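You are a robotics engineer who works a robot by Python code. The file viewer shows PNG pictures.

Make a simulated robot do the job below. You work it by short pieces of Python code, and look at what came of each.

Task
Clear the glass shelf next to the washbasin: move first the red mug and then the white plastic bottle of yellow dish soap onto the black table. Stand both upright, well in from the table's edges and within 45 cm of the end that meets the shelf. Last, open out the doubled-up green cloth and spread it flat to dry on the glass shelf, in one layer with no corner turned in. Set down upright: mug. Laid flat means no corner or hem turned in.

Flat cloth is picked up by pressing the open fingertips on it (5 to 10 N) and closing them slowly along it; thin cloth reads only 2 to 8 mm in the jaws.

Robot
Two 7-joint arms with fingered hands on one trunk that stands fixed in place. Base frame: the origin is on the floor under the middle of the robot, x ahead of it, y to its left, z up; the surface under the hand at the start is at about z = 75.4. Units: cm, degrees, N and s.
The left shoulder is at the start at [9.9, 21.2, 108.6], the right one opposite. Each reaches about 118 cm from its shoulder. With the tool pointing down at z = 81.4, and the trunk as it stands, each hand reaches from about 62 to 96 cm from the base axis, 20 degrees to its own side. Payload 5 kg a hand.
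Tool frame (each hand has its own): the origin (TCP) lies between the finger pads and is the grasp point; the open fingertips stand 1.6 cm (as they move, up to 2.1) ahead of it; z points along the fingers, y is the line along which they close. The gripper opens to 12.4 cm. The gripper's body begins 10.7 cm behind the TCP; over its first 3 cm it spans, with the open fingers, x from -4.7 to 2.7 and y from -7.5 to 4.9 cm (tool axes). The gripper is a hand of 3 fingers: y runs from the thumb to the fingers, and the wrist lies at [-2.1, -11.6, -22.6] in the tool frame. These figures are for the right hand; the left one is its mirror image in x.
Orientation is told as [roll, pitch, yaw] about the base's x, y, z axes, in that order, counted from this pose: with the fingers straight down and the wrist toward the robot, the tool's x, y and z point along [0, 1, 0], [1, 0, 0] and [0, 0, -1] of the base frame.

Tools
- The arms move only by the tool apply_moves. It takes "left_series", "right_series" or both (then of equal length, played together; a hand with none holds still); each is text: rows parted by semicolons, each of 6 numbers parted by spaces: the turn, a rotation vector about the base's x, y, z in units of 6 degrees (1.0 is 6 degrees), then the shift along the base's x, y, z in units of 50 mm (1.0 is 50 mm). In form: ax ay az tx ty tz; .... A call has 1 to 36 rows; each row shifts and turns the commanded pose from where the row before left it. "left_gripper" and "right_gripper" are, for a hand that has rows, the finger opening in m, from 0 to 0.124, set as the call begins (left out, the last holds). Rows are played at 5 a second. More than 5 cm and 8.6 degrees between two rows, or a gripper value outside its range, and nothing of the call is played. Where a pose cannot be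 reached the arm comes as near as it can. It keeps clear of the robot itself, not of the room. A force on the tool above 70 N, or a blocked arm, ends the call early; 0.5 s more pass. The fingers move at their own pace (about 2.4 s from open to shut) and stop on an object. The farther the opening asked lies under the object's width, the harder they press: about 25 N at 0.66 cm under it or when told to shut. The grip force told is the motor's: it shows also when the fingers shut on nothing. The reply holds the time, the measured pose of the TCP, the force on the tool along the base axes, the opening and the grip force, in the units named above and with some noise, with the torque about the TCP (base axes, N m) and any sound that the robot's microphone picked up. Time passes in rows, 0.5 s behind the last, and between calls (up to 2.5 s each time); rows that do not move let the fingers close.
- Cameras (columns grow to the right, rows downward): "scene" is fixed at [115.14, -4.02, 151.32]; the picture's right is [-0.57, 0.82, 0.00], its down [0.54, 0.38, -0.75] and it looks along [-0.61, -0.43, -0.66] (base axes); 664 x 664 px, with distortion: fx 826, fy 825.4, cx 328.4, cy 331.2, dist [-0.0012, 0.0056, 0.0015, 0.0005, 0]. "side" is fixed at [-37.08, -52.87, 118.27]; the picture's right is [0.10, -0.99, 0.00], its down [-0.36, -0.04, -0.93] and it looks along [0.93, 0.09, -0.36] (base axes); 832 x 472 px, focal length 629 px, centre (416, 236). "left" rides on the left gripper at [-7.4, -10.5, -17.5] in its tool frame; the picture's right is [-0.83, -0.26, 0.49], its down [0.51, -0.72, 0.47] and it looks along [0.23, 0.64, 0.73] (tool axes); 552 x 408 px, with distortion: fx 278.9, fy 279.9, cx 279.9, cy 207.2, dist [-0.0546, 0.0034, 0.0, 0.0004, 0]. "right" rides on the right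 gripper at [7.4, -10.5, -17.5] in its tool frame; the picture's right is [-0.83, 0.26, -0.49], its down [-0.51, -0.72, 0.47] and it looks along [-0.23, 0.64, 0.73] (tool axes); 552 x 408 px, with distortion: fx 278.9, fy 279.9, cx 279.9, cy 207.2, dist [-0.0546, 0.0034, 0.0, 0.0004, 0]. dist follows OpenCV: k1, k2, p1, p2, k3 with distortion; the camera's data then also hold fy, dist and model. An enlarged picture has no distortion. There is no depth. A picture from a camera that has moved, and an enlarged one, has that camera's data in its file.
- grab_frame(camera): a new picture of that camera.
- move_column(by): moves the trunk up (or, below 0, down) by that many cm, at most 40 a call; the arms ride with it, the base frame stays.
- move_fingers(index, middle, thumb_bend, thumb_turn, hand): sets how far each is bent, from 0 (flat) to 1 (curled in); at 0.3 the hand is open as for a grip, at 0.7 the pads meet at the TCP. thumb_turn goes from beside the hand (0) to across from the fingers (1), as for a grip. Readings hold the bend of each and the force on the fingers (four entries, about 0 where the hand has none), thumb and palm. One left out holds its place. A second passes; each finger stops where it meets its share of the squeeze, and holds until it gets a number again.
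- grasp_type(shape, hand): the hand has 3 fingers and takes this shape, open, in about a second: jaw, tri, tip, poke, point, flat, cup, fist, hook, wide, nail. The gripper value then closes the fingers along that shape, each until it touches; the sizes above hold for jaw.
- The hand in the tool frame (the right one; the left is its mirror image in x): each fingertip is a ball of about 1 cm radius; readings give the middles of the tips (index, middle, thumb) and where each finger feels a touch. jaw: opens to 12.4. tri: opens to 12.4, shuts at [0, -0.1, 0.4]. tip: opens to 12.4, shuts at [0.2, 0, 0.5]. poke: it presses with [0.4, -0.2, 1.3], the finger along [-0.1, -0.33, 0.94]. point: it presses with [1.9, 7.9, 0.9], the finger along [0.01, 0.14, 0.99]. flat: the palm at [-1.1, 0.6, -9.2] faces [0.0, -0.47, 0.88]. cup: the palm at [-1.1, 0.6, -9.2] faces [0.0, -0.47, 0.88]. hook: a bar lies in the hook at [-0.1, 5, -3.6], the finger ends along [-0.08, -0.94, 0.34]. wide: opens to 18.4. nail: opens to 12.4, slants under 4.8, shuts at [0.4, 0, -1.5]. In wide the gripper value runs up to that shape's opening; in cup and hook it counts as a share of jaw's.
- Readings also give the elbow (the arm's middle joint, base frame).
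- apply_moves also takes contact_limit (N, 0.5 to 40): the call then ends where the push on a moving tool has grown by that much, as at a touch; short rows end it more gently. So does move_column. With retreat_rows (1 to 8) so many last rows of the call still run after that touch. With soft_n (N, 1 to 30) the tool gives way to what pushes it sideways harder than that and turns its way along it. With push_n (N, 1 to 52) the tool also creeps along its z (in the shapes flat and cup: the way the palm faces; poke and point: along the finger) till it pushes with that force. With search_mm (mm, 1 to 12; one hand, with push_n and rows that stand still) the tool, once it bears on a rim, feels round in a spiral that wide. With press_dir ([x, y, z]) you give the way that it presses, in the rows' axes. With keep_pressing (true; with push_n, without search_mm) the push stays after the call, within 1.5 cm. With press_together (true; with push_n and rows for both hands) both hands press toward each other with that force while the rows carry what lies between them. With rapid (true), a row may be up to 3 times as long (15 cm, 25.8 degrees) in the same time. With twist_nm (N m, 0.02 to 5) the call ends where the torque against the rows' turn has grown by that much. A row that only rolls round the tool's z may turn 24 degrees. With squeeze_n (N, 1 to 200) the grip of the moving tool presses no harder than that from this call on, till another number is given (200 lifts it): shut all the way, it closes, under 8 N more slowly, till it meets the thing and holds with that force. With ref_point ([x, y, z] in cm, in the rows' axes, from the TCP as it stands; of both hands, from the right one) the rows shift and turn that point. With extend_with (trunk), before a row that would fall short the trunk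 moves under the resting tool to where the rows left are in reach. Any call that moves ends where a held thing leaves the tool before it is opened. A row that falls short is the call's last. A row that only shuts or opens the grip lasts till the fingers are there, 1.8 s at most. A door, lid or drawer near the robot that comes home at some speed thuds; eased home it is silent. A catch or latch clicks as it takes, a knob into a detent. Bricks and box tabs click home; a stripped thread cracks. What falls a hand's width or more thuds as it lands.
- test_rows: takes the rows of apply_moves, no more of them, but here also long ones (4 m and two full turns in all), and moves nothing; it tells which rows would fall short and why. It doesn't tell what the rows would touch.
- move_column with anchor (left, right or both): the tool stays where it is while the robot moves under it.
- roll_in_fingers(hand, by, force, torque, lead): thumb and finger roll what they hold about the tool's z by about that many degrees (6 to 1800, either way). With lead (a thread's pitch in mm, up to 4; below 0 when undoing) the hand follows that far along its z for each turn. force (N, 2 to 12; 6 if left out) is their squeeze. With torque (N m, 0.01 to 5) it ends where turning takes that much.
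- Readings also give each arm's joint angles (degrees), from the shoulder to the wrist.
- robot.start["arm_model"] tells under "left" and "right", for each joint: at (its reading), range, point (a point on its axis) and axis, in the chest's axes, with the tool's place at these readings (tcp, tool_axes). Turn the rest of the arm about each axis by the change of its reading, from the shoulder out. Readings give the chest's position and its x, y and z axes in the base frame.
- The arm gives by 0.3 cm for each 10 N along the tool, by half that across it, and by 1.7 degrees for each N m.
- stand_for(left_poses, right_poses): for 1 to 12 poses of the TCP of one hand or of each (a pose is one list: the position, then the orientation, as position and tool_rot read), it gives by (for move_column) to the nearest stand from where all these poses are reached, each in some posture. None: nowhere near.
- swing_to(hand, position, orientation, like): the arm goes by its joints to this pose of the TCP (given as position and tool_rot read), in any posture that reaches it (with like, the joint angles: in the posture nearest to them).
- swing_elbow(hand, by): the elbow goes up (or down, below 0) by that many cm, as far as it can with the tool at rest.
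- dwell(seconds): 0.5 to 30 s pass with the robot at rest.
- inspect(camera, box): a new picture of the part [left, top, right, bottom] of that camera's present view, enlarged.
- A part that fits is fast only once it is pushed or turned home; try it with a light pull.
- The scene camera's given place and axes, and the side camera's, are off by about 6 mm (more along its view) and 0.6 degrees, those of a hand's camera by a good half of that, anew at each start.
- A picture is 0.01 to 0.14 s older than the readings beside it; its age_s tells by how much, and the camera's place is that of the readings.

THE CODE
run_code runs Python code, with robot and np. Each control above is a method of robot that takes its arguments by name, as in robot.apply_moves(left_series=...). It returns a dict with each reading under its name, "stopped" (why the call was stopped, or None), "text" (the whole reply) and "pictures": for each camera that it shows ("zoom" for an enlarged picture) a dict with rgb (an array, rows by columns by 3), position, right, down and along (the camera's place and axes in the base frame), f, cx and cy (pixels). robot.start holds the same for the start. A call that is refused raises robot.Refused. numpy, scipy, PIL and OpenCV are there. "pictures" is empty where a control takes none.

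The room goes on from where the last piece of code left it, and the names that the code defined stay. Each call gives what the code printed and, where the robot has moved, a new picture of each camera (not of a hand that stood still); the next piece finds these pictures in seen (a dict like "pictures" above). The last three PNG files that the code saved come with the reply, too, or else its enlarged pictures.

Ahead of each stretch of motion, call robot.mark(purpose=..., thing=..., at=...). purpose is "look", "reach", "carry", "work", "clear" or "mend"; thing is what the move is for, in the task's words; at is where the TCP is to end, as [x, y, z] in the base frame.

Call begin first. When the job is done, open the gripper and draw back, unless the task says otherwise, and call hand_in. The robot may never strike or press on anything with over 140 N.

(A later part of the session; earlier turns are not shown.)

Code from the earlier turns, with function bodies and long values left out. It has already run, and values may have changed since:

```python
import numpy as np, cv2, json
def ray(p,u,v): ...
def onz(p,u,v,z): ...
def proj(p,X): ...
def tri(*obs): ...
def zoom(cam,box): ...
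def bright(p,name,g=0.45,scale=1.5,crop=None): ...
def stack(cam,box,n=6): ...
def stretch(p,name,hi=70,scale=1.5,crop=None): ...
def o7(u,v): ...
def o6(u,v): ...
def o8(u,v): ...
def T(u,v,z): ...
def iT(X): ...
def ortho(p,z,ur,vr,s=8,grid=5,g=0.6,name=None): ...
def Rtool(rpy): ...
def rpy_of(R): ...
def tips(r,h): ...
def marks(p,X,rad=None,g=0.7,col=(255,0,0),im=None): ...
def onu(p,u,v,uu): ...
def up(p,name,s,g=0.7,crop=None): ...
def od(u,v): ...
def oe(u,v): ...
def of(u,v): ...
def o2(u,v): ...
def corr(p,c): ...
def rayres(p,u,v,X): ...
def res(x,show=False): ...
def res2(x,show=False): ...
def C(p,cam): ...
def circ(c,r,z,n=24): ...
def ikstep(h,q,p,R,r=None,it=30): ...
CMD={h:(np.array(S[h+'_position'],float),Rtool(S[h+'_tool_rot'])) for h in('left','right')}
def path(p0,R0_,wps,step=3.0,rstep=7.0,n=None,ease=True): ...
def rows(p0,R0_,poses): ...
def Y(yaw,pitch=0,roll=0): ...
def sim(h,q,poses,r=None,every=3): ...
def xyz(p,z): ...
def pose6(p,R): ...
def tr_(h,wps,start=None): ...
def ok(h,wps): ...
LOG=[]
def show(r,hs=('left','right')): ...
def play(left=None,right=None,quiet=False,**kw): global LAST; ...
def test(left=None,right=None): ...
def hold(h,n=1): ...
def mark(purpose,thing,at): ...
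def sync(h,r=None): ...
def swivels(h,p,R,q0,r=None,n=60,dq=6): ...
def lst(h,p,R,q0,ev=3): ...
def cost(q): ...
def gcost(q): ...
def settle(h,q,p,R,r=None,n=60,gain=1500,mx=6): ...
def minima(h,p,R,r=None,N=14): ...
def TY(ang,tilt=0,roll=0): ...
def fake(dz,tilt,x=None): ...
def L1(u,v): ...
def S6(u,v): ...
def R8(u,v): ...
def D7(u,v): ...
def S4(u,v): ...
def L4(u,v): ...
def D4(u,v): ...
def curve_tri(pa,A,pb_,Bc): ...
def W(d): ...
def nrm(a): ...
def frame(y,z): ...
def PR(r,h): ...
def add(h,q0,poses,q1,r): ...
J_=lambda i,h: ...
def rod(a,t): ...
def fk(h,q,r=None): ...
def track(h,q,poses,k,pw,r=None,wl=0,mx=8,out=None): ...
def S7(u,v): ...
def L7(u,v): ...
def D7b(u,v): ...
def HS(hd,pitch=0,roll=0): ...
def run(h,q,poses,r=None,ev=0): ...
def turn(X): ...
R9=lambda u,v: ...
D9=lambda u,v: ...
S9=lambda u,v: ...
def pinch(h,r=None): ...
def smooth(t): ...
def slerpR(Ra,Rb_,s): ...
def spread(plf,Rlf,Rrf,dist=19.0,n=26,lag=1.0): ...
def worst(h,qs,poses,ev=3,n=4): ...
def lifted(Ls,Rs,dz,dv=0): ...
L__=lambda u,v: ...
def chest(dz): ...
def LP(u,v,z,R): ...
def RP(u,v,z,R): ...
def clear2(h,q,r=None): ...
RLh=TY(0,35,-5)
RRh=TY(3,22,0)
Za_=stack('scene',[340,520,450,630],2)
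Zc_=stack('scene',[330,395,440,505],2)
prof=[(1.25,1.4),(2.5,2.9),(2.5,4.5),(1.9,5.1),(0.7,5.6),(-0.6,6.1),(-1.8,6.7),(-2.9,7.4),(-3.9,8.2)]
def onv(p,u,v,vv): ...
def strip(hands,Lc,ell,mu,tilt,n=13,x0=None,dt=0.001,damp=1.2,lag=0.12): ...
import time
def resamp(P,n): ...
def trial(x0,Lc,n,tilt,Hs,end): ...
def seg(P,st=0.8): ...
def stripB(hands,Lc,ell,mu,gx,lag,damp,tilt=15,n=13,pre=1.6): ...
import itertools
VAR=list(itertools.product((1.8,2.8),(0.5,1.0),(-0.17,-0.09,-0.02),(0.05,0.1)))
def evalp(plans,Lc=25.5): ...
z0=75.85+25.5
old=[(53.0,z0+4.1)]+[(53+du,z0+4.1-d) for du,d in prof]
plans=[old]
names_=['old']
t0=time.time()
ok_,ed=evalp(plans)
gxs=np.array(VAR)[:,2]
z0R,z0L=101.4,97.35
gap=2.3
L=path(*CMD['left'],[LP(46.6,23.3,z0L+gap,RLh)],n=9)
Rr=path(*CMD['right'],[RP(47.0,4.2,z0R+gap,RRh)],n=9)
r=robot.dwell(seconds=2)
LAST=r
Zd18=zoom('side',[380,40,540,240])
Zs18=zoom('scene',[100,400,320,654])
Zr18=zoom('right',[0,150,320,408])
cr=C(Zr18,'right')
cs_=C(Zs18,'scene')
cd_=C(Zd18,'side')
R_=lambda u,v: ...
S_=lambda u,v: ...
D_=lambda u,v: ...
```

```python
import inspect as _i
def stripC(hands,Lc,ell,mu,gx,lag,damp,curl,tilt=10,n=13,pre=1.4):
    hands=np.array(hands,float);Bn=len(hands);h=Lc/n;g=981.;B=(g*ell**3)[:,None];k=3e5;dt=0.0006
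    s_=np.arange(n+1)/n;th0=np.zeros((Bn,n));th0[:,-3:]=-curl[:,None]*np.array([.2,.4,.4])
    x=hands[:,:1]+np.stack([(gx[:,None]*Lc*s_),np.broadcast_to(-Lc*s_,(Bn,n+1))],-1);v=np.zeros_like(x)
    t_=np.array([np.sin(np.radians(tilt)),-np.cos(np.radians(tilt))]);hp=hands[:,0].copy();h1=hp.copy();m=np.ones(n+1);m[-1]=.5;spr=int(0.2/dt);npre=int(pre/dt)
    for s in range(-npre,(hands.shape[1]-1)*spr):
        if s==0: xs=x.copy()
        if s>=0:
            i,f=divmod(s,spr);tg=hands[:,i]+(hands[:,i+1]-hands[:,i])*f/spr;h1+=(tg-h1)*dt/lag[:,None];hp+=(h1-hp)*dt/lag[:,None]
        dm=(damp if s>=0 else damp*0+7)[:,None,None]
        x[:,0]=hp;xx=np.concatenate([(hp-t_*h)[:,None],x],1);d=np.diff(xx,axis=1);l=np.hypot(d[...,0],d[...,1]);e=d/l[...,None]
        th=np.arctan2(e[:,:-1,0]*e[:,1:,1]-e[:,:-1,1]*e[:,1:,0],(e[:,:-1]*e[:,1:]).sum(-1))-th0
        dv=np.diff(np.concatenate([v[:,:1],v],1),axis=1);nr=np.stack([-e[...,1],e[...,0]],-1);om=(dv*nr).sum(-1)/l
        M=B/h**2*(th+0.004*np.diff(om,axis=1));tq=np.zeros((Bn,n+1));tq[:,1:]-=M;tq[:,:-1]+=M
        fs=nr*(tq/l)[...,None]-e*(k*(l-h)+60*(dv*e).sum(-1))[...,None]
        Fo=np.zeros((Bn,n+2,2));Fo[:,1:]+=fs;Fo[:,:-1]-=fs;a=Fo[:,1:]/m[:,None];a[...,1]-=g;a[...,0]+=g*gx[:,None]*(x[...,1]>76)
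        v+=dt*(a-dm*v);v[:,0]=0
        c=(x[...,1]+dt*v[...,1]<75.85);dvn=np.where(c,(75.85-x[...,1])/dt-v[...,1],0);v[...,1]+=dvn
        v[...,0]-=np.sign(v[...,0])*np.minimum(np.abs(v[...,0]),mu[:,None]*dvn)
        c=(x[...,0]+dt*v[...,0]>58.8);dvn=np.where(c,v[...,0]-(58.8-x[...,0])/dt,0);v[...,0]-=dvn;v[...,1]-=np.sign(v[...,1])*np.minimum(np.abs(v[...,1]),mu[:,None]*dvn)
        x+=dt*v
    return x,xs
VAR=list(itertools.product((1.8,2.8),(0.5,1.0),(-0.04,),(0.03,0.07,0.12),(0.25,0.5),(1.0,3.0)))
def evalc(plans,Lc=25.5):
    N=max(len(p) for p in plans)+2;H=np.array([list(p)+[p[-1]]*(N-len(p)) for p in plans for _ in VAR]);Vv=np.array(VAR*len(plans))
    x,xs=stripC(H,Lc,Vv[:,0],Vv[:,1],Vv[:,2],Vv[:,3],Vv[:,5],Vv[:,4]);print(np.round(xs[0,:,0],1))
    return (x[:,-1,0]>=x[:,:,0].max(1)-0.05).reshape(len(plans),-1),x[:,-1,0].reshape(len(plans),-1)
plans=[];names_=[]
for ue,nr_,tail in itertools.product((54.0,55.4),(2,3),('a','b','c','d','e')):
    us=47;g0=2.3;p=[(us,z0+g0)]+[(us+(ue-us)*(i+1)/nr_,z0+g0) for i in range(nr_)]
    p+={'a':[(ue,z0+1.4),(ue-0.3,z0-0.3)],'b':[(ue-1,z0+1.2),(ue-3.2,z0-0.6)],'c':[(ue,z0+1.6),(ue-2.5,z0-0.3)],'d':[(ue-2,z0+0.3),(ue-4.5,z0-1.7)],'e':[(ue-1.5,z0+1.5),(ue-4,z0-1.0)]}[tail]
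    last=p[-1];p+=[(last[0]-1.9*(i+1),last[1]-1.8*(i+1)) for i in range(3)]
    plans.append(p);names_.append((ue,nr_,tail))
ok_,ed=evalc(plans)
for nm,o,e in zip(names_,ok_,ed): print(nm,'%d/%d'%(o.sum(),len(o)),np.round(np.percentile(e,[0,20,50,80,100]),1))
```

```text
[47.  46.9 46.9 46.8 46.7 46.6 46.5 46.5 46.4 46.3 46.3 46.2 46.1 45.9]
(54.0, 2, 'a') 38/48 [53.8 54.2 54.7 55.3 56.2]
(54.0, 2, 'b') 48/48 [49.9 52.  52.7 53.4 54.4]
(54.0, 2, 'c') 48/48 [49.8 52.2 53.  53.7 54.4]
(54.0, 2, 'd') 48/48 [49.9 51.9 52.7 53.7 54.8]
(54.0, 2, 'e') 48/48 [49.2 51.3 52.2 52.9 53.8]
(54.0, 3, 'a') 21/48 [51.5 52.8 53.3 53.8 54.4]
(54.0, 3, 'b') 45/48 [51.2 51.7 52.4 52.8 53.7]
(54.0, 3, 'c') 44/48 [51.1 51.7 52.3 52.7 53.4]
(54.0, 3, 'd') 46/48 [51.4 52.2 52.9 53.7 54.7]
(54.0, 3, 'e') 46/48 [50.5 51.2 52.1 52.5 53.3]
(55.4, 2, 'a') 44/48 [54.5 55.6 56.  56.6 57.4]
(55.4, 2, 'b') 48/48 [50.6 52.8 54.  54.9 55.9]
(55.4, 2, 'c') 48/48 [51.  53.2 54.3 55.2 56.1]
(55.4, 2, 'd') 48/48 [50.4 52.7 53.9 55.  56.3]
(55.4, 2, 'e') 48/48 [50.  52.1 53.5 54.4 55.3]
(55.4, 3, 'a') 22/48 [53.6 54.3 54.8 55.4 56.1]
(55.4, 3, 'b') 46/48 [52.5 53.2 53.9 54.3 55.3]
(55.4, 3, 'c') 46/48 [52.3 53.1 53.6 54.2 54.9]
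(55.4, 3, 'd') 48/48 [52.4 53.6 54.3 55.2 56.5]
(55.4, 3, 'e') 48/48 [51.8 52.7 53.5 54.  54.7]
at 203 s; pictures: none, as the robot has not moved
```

```python
plans=[];names_=[]
ue=55.5
for g2,(a1,b1),(a2,b2) in itertools.product((2.3,1.5),((0,0.6),(-0.6,0.2),(-1.2,-0.4),(0,1.4)),((-1.0,-1.0),(-2.0,-1.8),(-3.0,-2.8))):
    if b2>b1-0.8: continue
    p=[(47,z0+2.3),(51.2,z0+2.3),(ue,z0+g2),(ue+a1,z0+b1),(ue+a2,z0+b2)]
    last=p[-1];p+=[(last[0]-1.9*(i+1),last[1]-1.8*(i+1)) for i in range(2)]
    plans.append(p);names_.append((g2,a1,b1,a2,b2))
ok_,ed=evalc(plans)
for nm,o,e in zip(names_,ok_,ed): print(nm,'%d/%d'%(o.sum(),len(o)),np.round(np.percentile(e,[0,20,50,80,100]),1),[v for v,k in zip(VAR,o) if not k][:2])
```

```text
[47.  46.9 46.9 46.8 46.7 46.6 46.5 46.5 46.4 46.3 46.3 46.2 46.1 45.9]
(2.3, 0, 0.6, -1.0, -1.0) 40/48 [54.1 55.8 56.3 56.7 57.9] [(1.8, 0.5, -0.04, 0.12, 0.25, 3.0), (1.8, 0.5, -0.04, 0.12, 0.5, 3.0)]
(2.3, 0, 0.6, -2.0, -1.8) 40/48 [54.2 55.2 55.9 56.5 57.1] [(1.8, 0.5, -0.04, 0.12, 0.25, 3.0), (1.8, 0.5, -0.04, 0.12, 0.5, 3.0)]
(2.3, 0, 0.6, -3.0, -2.8) 40/48 [53.6 54.9 55.8 56.4 57.2] [(1.8, 0.5, -0.04, 0.12, 0.25, 3.0), (1.8, 0.5, -0.04, 0.12, 0.5, 3.0)]
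(2.3, -0.6, 0.2, -1.0, -1.0) 40/48 [54.6 55.8 56.3 56.9 57.9] [(1.8, 0.5, -0.04, 0.12, 0.25, 3.0), (1.8, 0.5, -0.04, 0.12, 0.5, 3.0)]
(2.3, -0.6, 0.2, -2.0, -1.8) 40/48 [53.9 55.2 55.9 56.4 57.1] [(1.8, 0.5, -0.04, 0.12, 0.25, 3.0), (1.8, 0.5, -0.04, 0.12, 0.5, 3.0)]
(2.3, -0.6, 0.2, -3.0, -2.8) 39/48 [53.8 55.1 55.7 56.3 57. ] [(1.8, 0.5, -0.04, 0.07, 0.5, 3.0), (1.8, 0.5, -0.04, 0.12, 0.25, 3.0)]
(2.3, -1.2, -0.4, -2.0, -1.8) 27/48 [53.8 55.2 55.7 56.6 57.1] [(1.8, 0.5, -0.04, 0.07, 0.25, 3.0), (1.8, 0.5, -0.04, 0.07, 0.5, 3.0)]
(2.3, -1.2, -0.4, -3.0, -2.8) 27/48 [54.  55.  55.7 56.3 57. ] [(1.8, 0.5, -0.04, 0.03, 0.25, 3.0), (1.8, 0.5, -0.04, 0.03, 0.5, 3.0)]
(2.3, 0, 1.4, -1.0, -1.0) 44/48 [53.2 55.4 56.2 56.7 57.5] [(1.8, 0.5, -0.04, 0.12, 0.5, 3.0), (1.8, 1.0, -0.04, 0.12, 0.5, 3.0)]
(2.3, 0, 1.4, -2.0, -1.8) 42/48 [54.1 55.2 56.  56.6 57.2] [(1.8, 0.5, -0.04, 0.12, 0.5, 3.0), (1.8, 1.0, -0.04, 0.12, 0.5, 3.0)]
(2.3, 0, 1.4, -3.0, -2.8) 40/48 [54.  54.9 55.7 56.4 57.2] [(1.8, 0.5, -0.04, 0.12, 0.25, 3.0), (1.8, 0.5, -0.04, 0.12, 0.5, 3.0)]
(1.5, 0, 0.6, -1.0, -1.0) 40/48 [53.5 55.8 56.3 56.8 58. ] [(1.8, 0.5, -0.04, 0.12, 0.25, 3.0), (1.8, 0.5, -0.04, 0.12, 0.5, 3.0)]
(1.5, 0, 0.6, -2.0, -1.8) 40/48 [53.9 55.3 55.9 56.5 57.1] [(1.8, 0.5, -0.04, 0.12, 0.25, 3.0), (1.8, 0.5, -0.04, 0.12, 0.5, 3.0)]
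(1.5, 0, 0.6, -3.0, -2.8) 40/48 [53.4 54.8 55.7 56.4 57.1] [(1.8, 0.5, -0.04, 0.12, 0.25, 3.0), (1.8, 0.5, -0.04, 0.12, 0.5, 3.0)]
(1.5, -0.6, 0.2, -1.0, -1.0) 40/48 [54.2 55.8 56.3 56.8 58. ] [(1.8, 0.5, -0.04, 0.12, 0.25, 3.0), (1.8, 0.5, -0.04, 0.12, 0.5, 3.0)]
(1.5, -0.6, 0.2, -2.0, -1.8) 40/48 [54.  55.2 55.8 56.3 57. ] [(1.8, 0.5, -0.04, 0.12, 0.25, 3.0), (1.8, 0.5, -0.04, 0.12, 0.5, 3.0)]
(1.5, -0.6, 0.2, -3.0, -2.8) 37/48 [53.7 55.  55.6 56.2 56.9] [(1.8, 0.5, -0.04, 0.07, 0.25, 3.0), (1.8, 0.5, -0.04, 0.07, 0.5, 3.0)]
(1.5, -1.2, -0.4, -2.0, -1.8) 24/48 [53.8 55.  55.5 56.2 56.8] [(1.8, 0.5, -0.04, 0.03, 0.25, 3.0), (1.8, 0.5, -0.04, 0.03, 0.5, 3.0)]
(1.5, -1.2, -0.4, -3.0, -2.8) 24/48 [54.1 54.7 55.7 56.4 56.7] [(1.8, 0.5, -0.04, 0.03, 0.25, 3.0), (1.8, 0.5, -0.04, 0.03, 0.5, 3.0)]
(1.5, 0, 1.4, -1.0, -1.0) 44/48 [53.4 55.6 56.3 56.8 57.5] [(1.8, 0.5, -0.04, 0.12, 0.5, 3.0), (1.8, 1.0, -0.04, 0.12, 0.5, 3.0)]
(1.5, 0, 1.4, -2.0, -1.8) 41/48 [53.9 55.1 55.9 56.5 57.3] [(1.8, 0.5, -0.04, 0.12, 0.5, 3.0), (1.8, 1.0, -0.04, 0.12, 0.25, 3.0)]
(1.5, 0, 1.4, -3.0, -2.8) 40/48 [53.6 54.9 55.6 56.3 56.6] [(1.8, 0.5, -0.04, 0.12, 0.25, 3.0), (1.8, 0.5, -0.04, 0.12, 0.5, 3.0)]
at 203 s; pictures: none, as the robot has not moved
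```

```python
prof2=[(4.25,2.3),(8.5,2.3),(8.3,1.7),(7.3,-0.3),(5.5,-2.0),(3.7,-3.7),(2.2,-5.1),(1.2,-6.0)]
L=[LP(46.6+du,23.3,z0L+dz_-0.2*min(1,i/2),RLh) for i,(du,dz_) in enumerate(prof2)];Rr=[RP(47+du,4.2,z0R+dz_,RRh) for du,dz_ in prof2]
if test(left=L,right=Rr):
    mark('work','green cloth',RP(30.3,4.0,77.8,TY(3,28,0))[0])
    r=play(left=L,right=Rr)
    Zd19=zoom('side',[400,80,540,250]);up(Zd19,'a.png',1.6,0.4)
    Zs19=zoom('scene',[60,410,280,664]);up(Zs19,'b.png',1.4,0.4)
```

```text
every row is in reach
t 209.2 stopped: None
  left uvz [47.57 23.58 91.5 ] rot [-6.2, -34.9, -41.5] F [0.1, 0.0, -0.2] w 0.83 gf 11.9 ff [0.1, 0.1, 0.0, 0.0, 0.1, 0.0] 
     q [86.5, -1.3, -81.2, 60.4, 17.0, -18.9, 54.2] elb [-17.84  35.67 108.45]
  right uvz [48.06  4.11 95.86] rot [-0.1, -21.8, -42.1] F [-0.3, 0.2, -0.9] w 0.03 gf 11.5 ff [0.0, 0.1, 0.1, 0.1, 0.0, 0.0] 
     q [113.7, 71.6, -112.7, 111.1, 20.2, -74.0, 104.0] elb [ 22.52 -39.8  128.04]
  # left joints allow a turn about the tool's z of: [70.0, -60.0]
  # right joints allow a turn about the tool's z of: [90.0, -70.0]
  # stops so far: 1
at 210 s; pictures: scene, right, left, side, a.png, b.png
```

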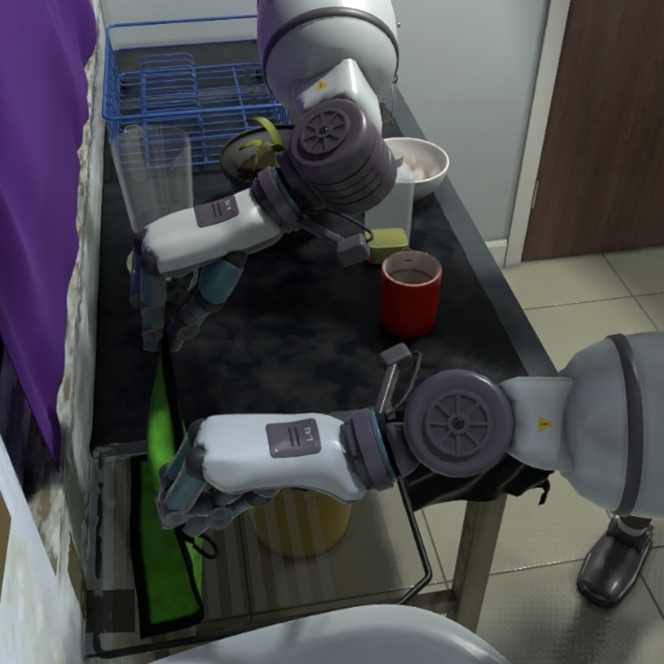

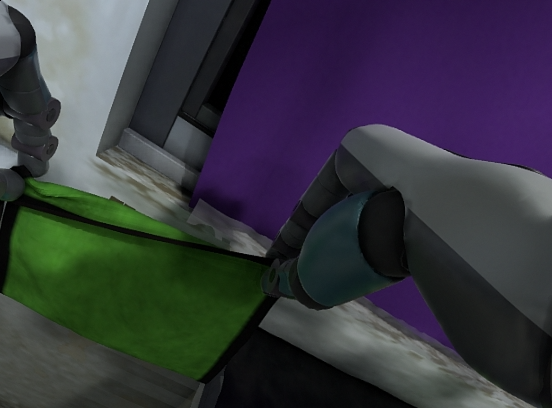

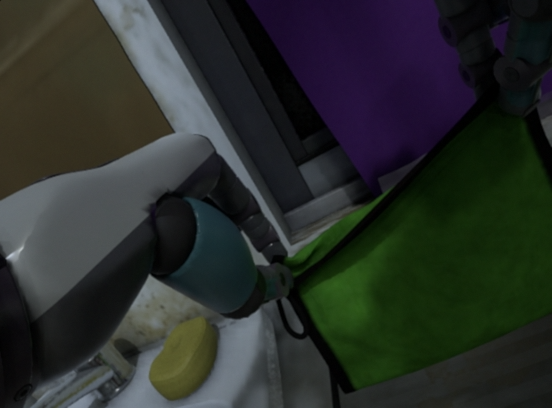

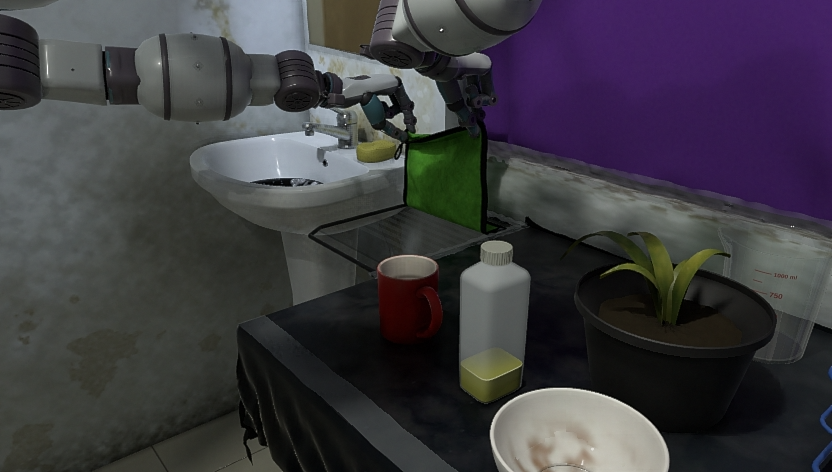

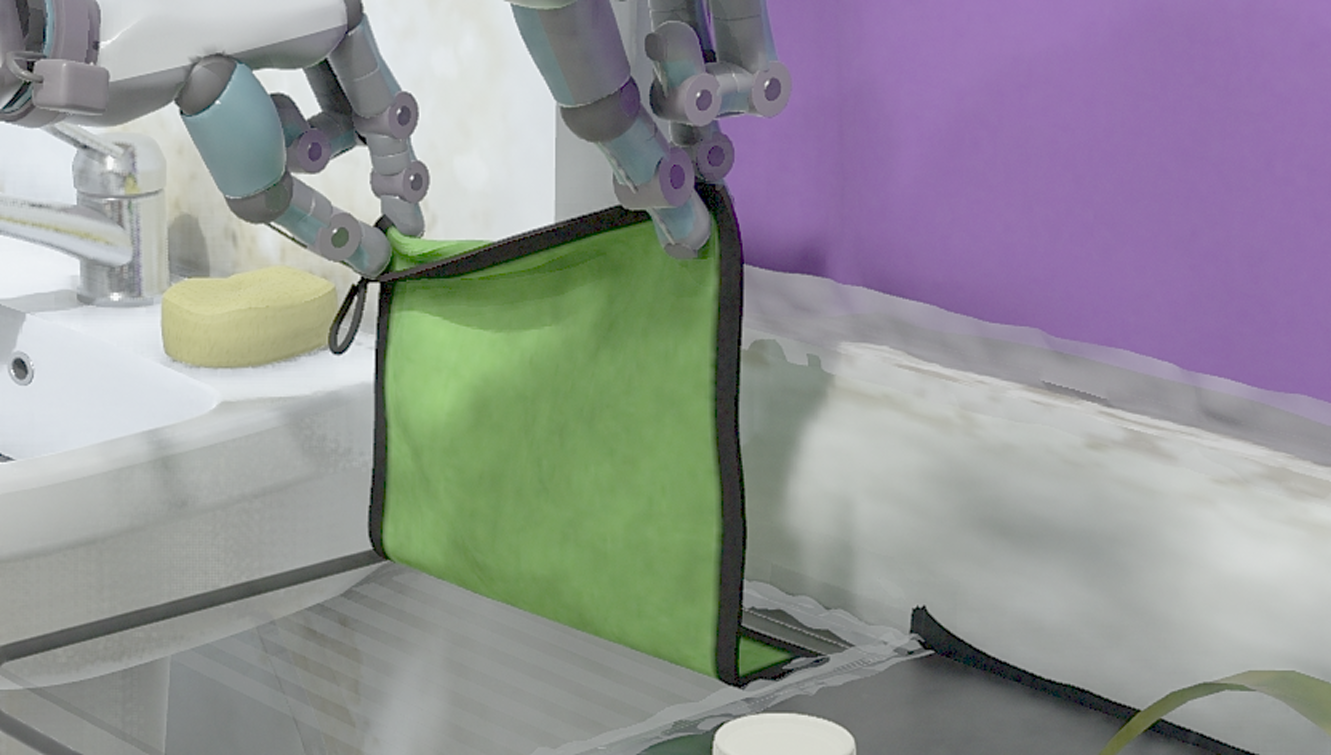

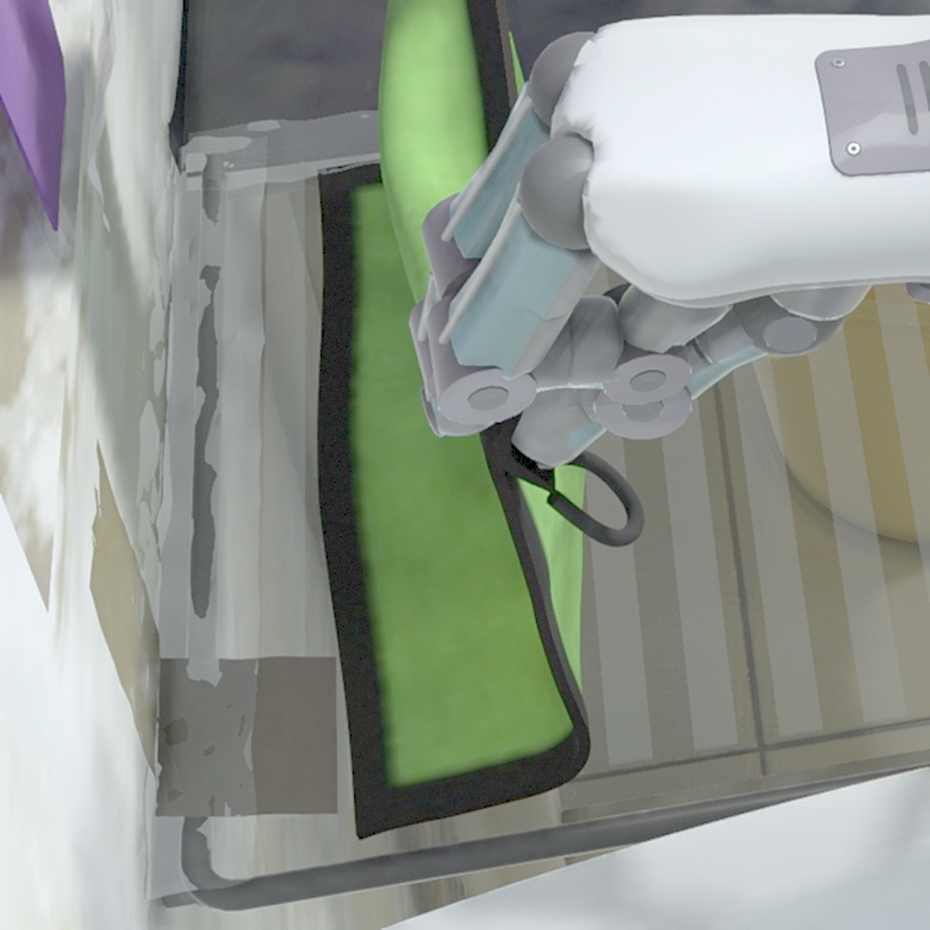

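```python
cs_=C(Zs19,'scene');cd_=C(Zd19,'side')
for n,(a,b) in dict(D=(319,173),m1=(321,330),m2=(318,470),m3=(337,660),Cc=(358,838),AC=(560,787)).items(): print(n,iT(onz(cs_,a/1.4,b/1.4,75.9)))
print(iT(tri((cs_,319/1.4,173/1.4),(cd_,826/1.6,659/1.6))[0]))
print('bend BD',iT(onv(cd_,735/1.6,675/1.6,1.5)),'bend AC',iT(onv(cs_,590/1.4,745/1.4,24.6)))
print('glass edge',[iT(onz(C(Za_,'scene'),a/1.4,b/1.4,75.55)) for a,b in((380,0),(553,615),(575,715))],iT(onz(C(Zc_,'scene'),428/1.4,930/1.4,75.55)))
```

```text
D [54.44  1.73 75.9 ]
m1 [54.42  8.03 75.9 ]
m2 [54.54 13.14 75.9 ]
m3 [54.06 19.55 75.9 ]
Cc [53.56 25.   75.9 ]
AC [48.2  24.51 75.9 ]
[54.43  1.6  75.7 ]
bend BD [48.73  1.5  76.36] bend AC [47.21 24.6  77.89]
glass edge [array([26.94, 15.6 , 75.55]), array([26.96, 24.66, 75.55]), array([27.04, 26.  , 75.55])] [26.95 13.57 75.55]
at 210 s; pictures: none, as the robot has not moved
```

```python
sync('left');sync('right');kl,kr=pinch('left'),pinch('right')
aL=iT(CMD['left'][0]+CMD['left'][1]@kl);aR=iT(CMD['right'][0]+CMD['right'][1]@kr);print(aL,aR)
RLe=TY(0,0,-12);RRe=TY(2,30,0)
n=12;L=[];Rr=[]
for i in range(1,n+1):
    s=smooth(i/n);d=s*(aL[2]-80.3)
    L.append(LP(aL[0]-d*1.04,aL[1]+(23.2-aL[1])*s,aL[2]-d,slerpR(CMD['left'][1],RLe,s)))
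    Rr.append(RP(aR[0]-d*1.04,aR[1]+(4.0-aR[1])*s,aR[2]-d,slerpR(CMD['right'][1],TY(2,26,0),s)))
print(run('right',LAST['right_joint angles'],Rr,ev=4)[1:],run('left',LAST['left_joint angles'],L)[1:])
if test(left=L,right=Rr):
    r=play(left=L,right=Rr)
    Zd20=zoom('side',[340,130,540,260]);up(Zd20,'a.png',1.5,0.4)
    Zs20=zoom('scene',[100,380,400,664]);up(Zs20,'b.png',1.4,0.4)
```

```text
[47.83 23.46 91.28] [48.17  4.21 95.34]
      0 [ 113.   71. -112.  112.   20.  -75.  105.] [ 23. -40. 128.] 21.7 bottle
      4 [ 106.   71. -111.  115.   14.  -79.  110.] [ 23. -39. 126.] 18.3 bottle
      8 [  99.   68. -110.  118.    7.  -85.  116.] [ 23. -38. 123.] 14.7 bottle
      11 [  95.   67. -109.  119.    4.  -88.  119.] [ 23. -37. 121.] 12.9 bottle
((np.float64(12.9), 'bottle'), np.float64(1.1708068916969842e-09)) ((np.float64(5.9), 'basin'), np.float64(4.4157989796510083e-07))
every row is in reach
t 213.2 stopped: None
  left uvz [36.37 23.24 80.58] rot [-12.0, 0.0, -45.2] F [-0.2, -0.7, -0.1] w 0.82 gf 12.0 ff [0.0, 0.1, 0.1, 0.0, 0.0, 0.0] 
     q [98.6, -0.3, -103.9, 58.5, 84.3, -32.5, 20.8] elb [-16.37  38.36 116.57]
  right uvz [36.73  3.64 84.8 ] rot [-0.1, -26.1, -42.8] F [0.2, 0.6, -0.7] w 0.03 gf 11.5 ff [0.0, 0.0, 0.1, 0.1, 0.0, 0.1] 
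     q [101.7, 66.0, -117.8, 119.0, 5.2, -87.5, 122.2] elb [ 23.39 -36.22 123.15]
  # left joints allow a turn about the tool's z of: [50.0, -90.0]
  # right joints allow a turn about the tool's z of: [70.0, -90.0]
  # stops so far: 1
at 215 s; pictures: scene, right, left, side, a.png, b.png
```

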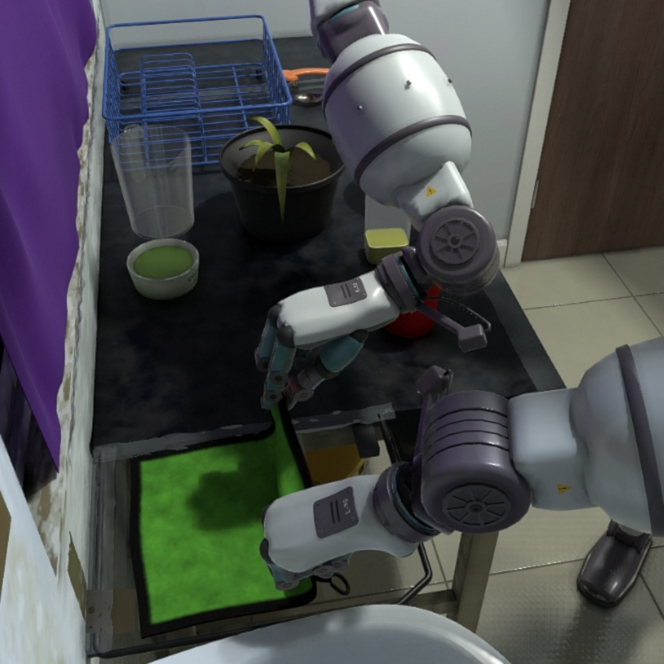

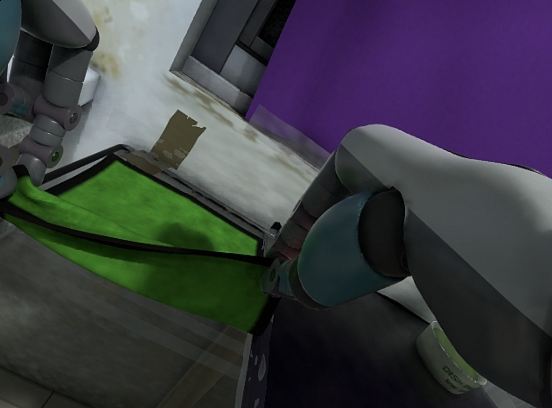

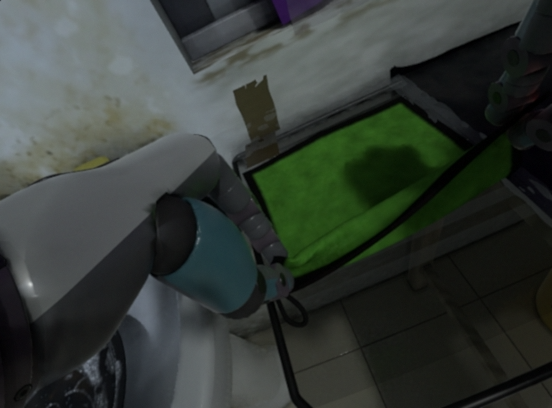

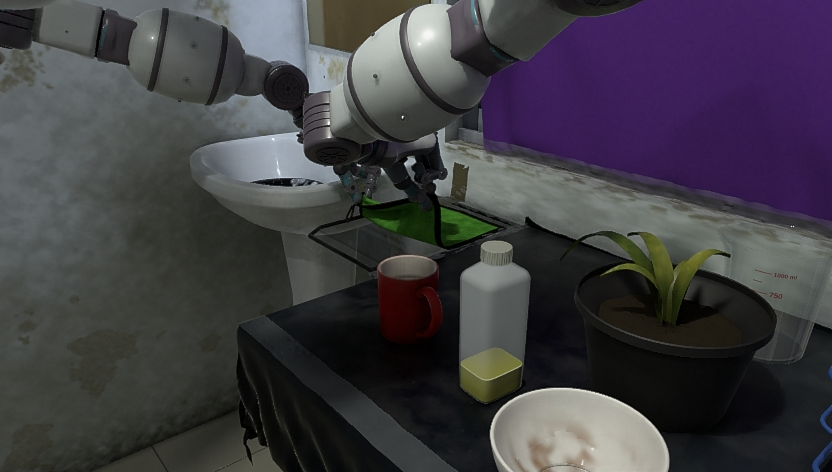

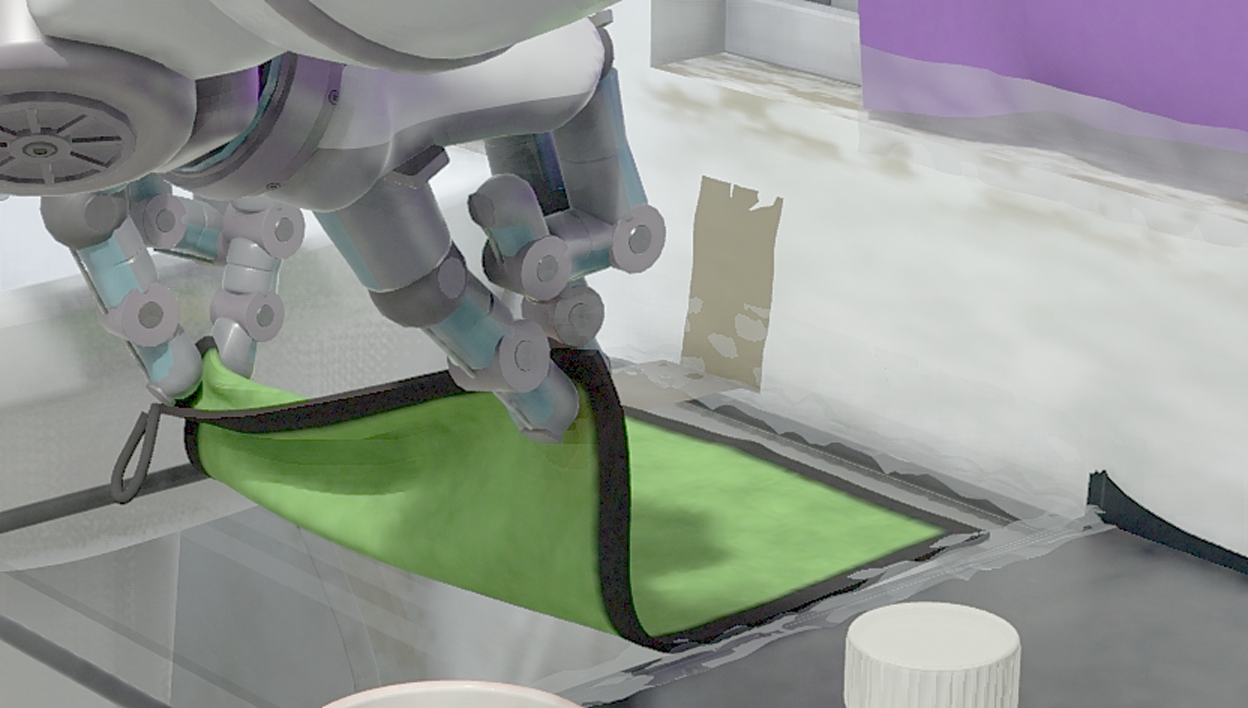

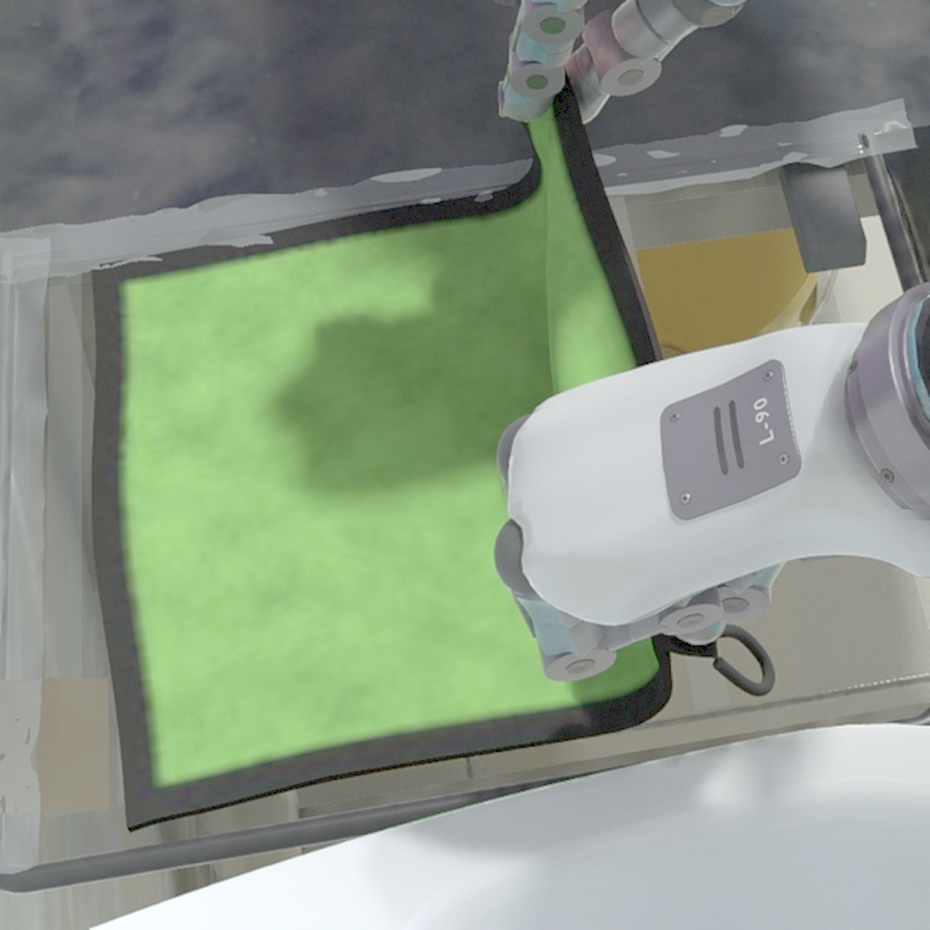

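```python
for i in(0,1,14,17,18): print(LOG[i]['left_bend'],LOG[i]['left_fingertips'])
print(LAST['left_bend'],LAST['left_fingertips'],LAST['right_bend'])
sync('left');sync('right');kl,kr=pinch('left'),pinch('right')
aL=iT(CMD['left'][0]+CMD['left'][1]@kl);aR=iT(CMD['right'][0]+CMD['right'][1]@kr);print(aL,aR)
RLe=TY(0,3,-12)
lp=[(35.6,79.7),(34.6,79.0),(33.7,78.35),(33.1,77.8),(32.85,77.4),(32.85,77.15),(32.85,77.1),(32.85,77.1)]
rp=[(36.0,83.5),(35.0,82.6),(33.9,81.5),(32.8,80.4),(31.8,79.4),(30.9,78.6),(30.3,78.1),(30.1,77.9)]
L=[LP(u,23.15,z,slerpR(CMD['left'][1],RLe,min(1,(i+1)/4))) for i,(u,z) in enumerate(lp)]
Rr=[RP(u,3.85,z,slerpR(CMD['right'][1],RRe,(i+1)/8)) for i,(u,z) in enumerate(rp)]
print([round(float(np.linalg.norm(a[0]+a[1]@kl-b[0]-b[1]@kr)),1) for a,b in zip(L,Rr)],run('right',LAST['right_joint angles'],Rr)[1:],run('left',LAST['left_joint angles'],L)[1:])
if test(left=L,right=Rr):
    r=play(left=L,right=Rr)
    if not r['stopped']:
        r=play(left=hold('left',5),push_n=4.5,press_dir=[0,0,-1]);print(iT(tips(r,'left')),iT(tips(r,'right')),r['left_mean force'])
    Zd21=zoom('side',[310,160,540,290]);up(Zd21,'a.png',1.5,0.4)
    Zs21=zoom('scene',[110,380,440,664]);up(Zs21,'b.png',1.4,0.4)
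    Zr21=zoom('right',[0,130,320,380]);up(Zr21,'c.png',2,0.35)
```

```text
[0.3, 0.3, 0.3, 0.97] [[-0.89, 7.11, 0.38], [1.65, 7.17, 0.49], [0.03, -7.23, 0.22]]
[0.48, 0.48, 0.47, 0.99] [[-0.93, 4.39, 0.49], [1.63, 4.41, 0.48], [0.04, -4.61, 0.38]]
[0.54, 0.93, 0.56, 1.0] [[-0.15, 3.24, 0.54], [1.32, -0.35, -5.67], [-0.01, -3.26, 0.37]]
[0.7, 1.0, 0.67, 1.0] [[-0.26, 1.01, 0.36], [1.22, -0.27, -7.08], [-0.09, -1.31, 0.21]]
[0.7, 1.0, 0.68, 1.0] [[-0.37, 0.99, 0.42], [1.22, -0.27, -7.08], [-0.08, -1.29, 0.16]]
[0.7, 1.0, 0.68, 1.0] [[-0.27, 0.98, 0.47], [1.25, -0.23, -7.06], [0.01, -0.97, 0.24]] [0.65, 1.0, 0.7, 1.0]
[36.37 23.04 80.26] [36.89  3.75 84.29]
[19.7, 19.6, 19.6, 19.5, 19.4, 19.5, 19.5, 19.5] ((np.float64(7.9), 'mug'), np.float64(9.588551674725822e-10)) ((np.float64(2.7), 'basin'), np.float64(1.6278685534768602e-08))
every row is in reach
t 221.6 stopped: None
  left uvz [32.75 23.36 77.46] rot [-12.2, -2.8, -44.2] F [-0.5, -0.3, -0.2] w 0.82 gf 12.1 ff [0.1, 0.0, 0.1, 0.1, 0.0, 0.1] 
     q [98.2, 4.4, -107.9, 66.9, 73.1, -26.4, 33.4] elb [-19.08  41.28 115.56]
  right uvz [29.85  3.87 78.45] rot [0.0, -29.9, -43.1] F [0.0, 0.3, 0.0] w 0.03 gf 12.1 ff [0.1, 0.0, 0.0, 0.0, 0.1, 0.0] 
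     q [94.0, 58.8, -121.4, 119.5, -2.0, -98.3, 131.9] elb [ 23.94 -31.31 118.24]
  # left joints allow a turn about the tool's z of: [0.0, -110.0]
  # right joints allow a turn about the tool's z of: [50.0, -100.0]
  # stops so far: 1
t 223.1 stopped: None
  left uvz [32.62 23.45 77.09] rot [-12.2, -2.8, -44.2] F [0.0, 0.2, 3.3] w 0.82 gf 12.0 ff [0.0, 0.0, 0.1, 0.0, 0.1, 0.0] 
     q [97.8, 4.2, -107.8, 66.4, 73.2, -26.3, 32.9] elb [-18.87  41.33 115.65]
  # left joints allow a turn about the tool's z of: [0.0, -110.0]
  # stops so far: 1
[[33.62 23.11 76.74]
 [32.03 26.16 83.71]
 [31.66 23.4  76.81]] [[30.83  4.12 78.39]
 [26.06  2.38 84.42]
 [29.23  3.79 77.49]] [-0.19, -0.06, 1.78]
at 226 s; pictures: scene, right, left, side, a.png, b.png, c.png
```

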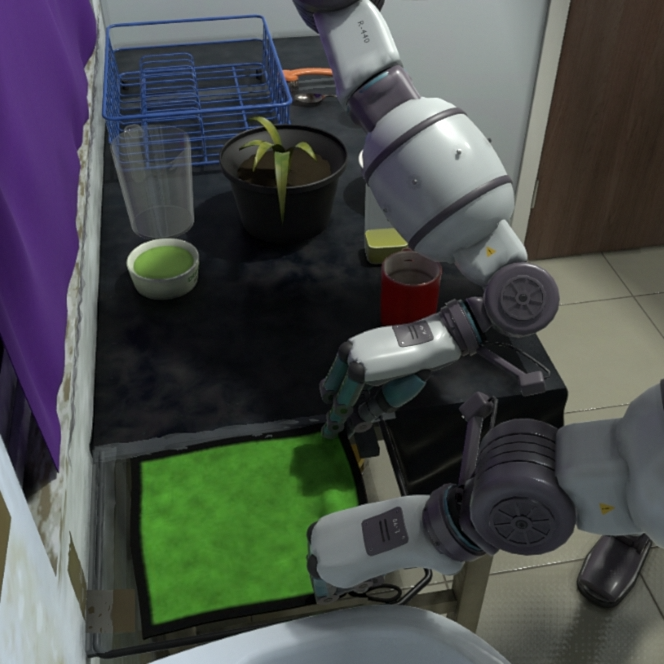

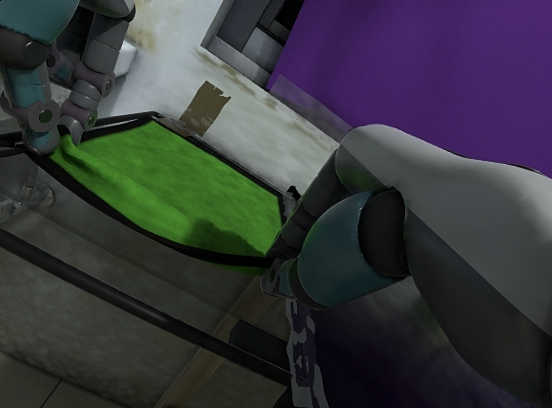

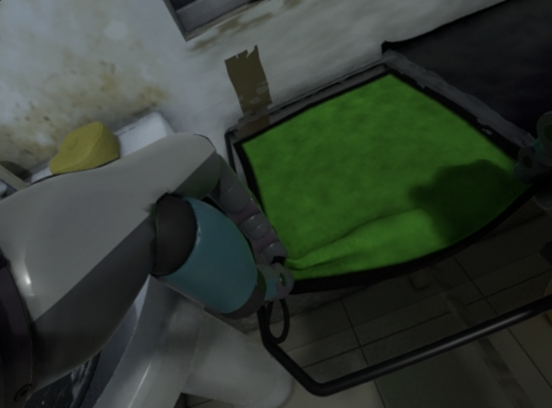

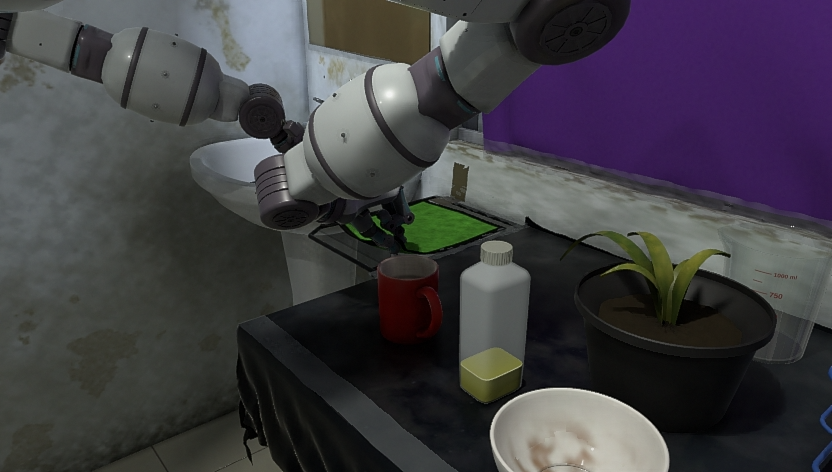

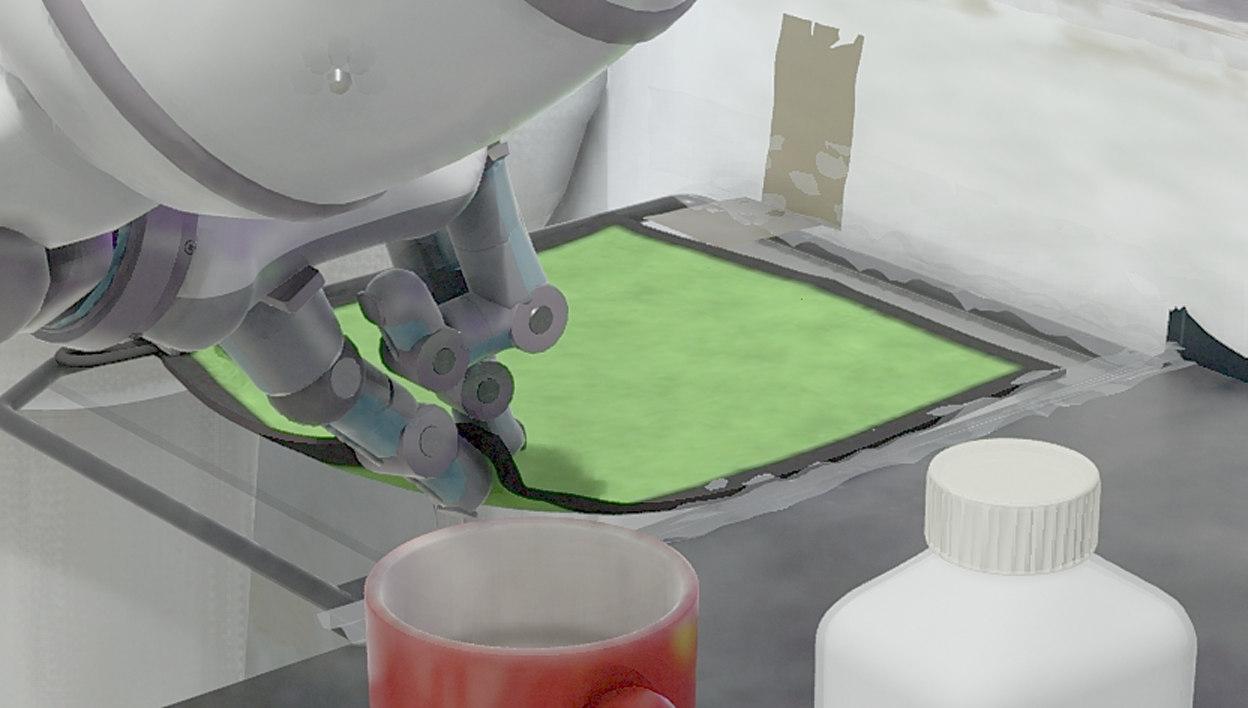

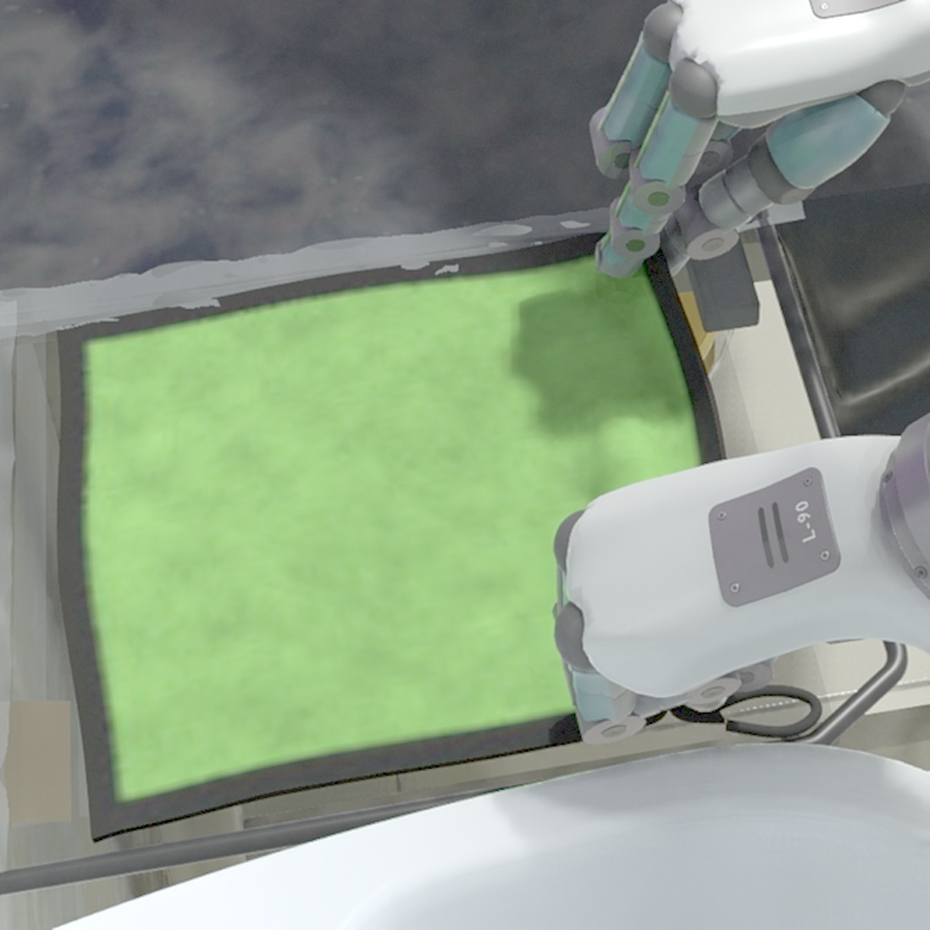

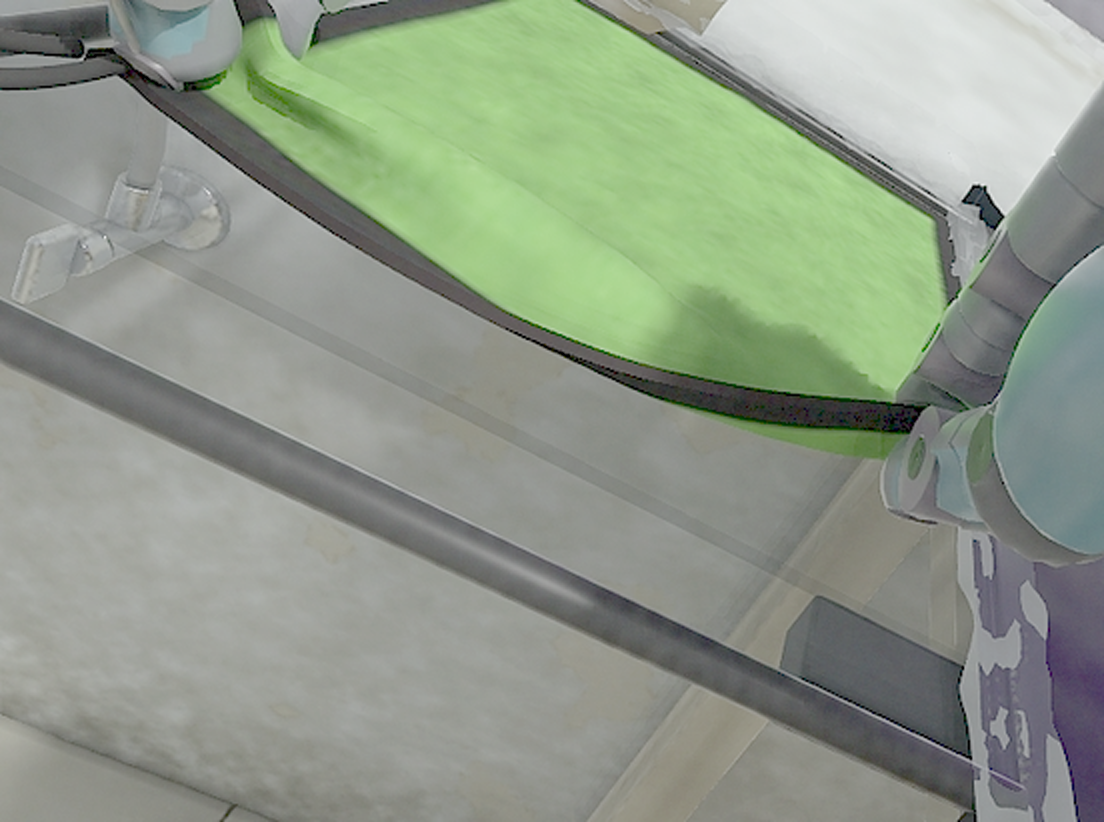

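```python
mark('work','green cloth',CMD['left'][0])
r=robot.move_fingers(hand='left',thumb_bend=0.425);LAST=r;show(r,['left']);print(iT(tips(r,'left')),r['left_bend'])
Zs22=zoom('scene',[280,520,440,640]);up(Zs22,'a.png',1.3,0.4)
Zr22=zoom('right',[0,100,200,260]);up(Zr22,'b.png',2,0.35)
Zl22=zoom('left',[200,180,450,370]);up(Zl22,'c.png',2,0.35)
```

```text
t 228.8 stopped: None
  left uvz [32.77 23.38 77.4 ] rot [-12.1, -2.5, -44.1] F [1.1, -1.8, 9.1] w 2.43 gf 0.1 ff [0.1, 0.1, 0.0, 0.0, 0.0, 0.0] 
     q [98.1, 4.1, -107.7, 66.3, 73.8, -26.8, 32.5] elb [-19.06  41.08 115.86]
  # stops so far: 1
[[32.74 22.89 77.51]
 [32.21 26.08 84.02]
 [28.95 23.63 76.62]] [0.73, 1.0, 0.55, 1.0]
at 232 s; pictures: scene, left, side, a.png, b.png, c.png
```

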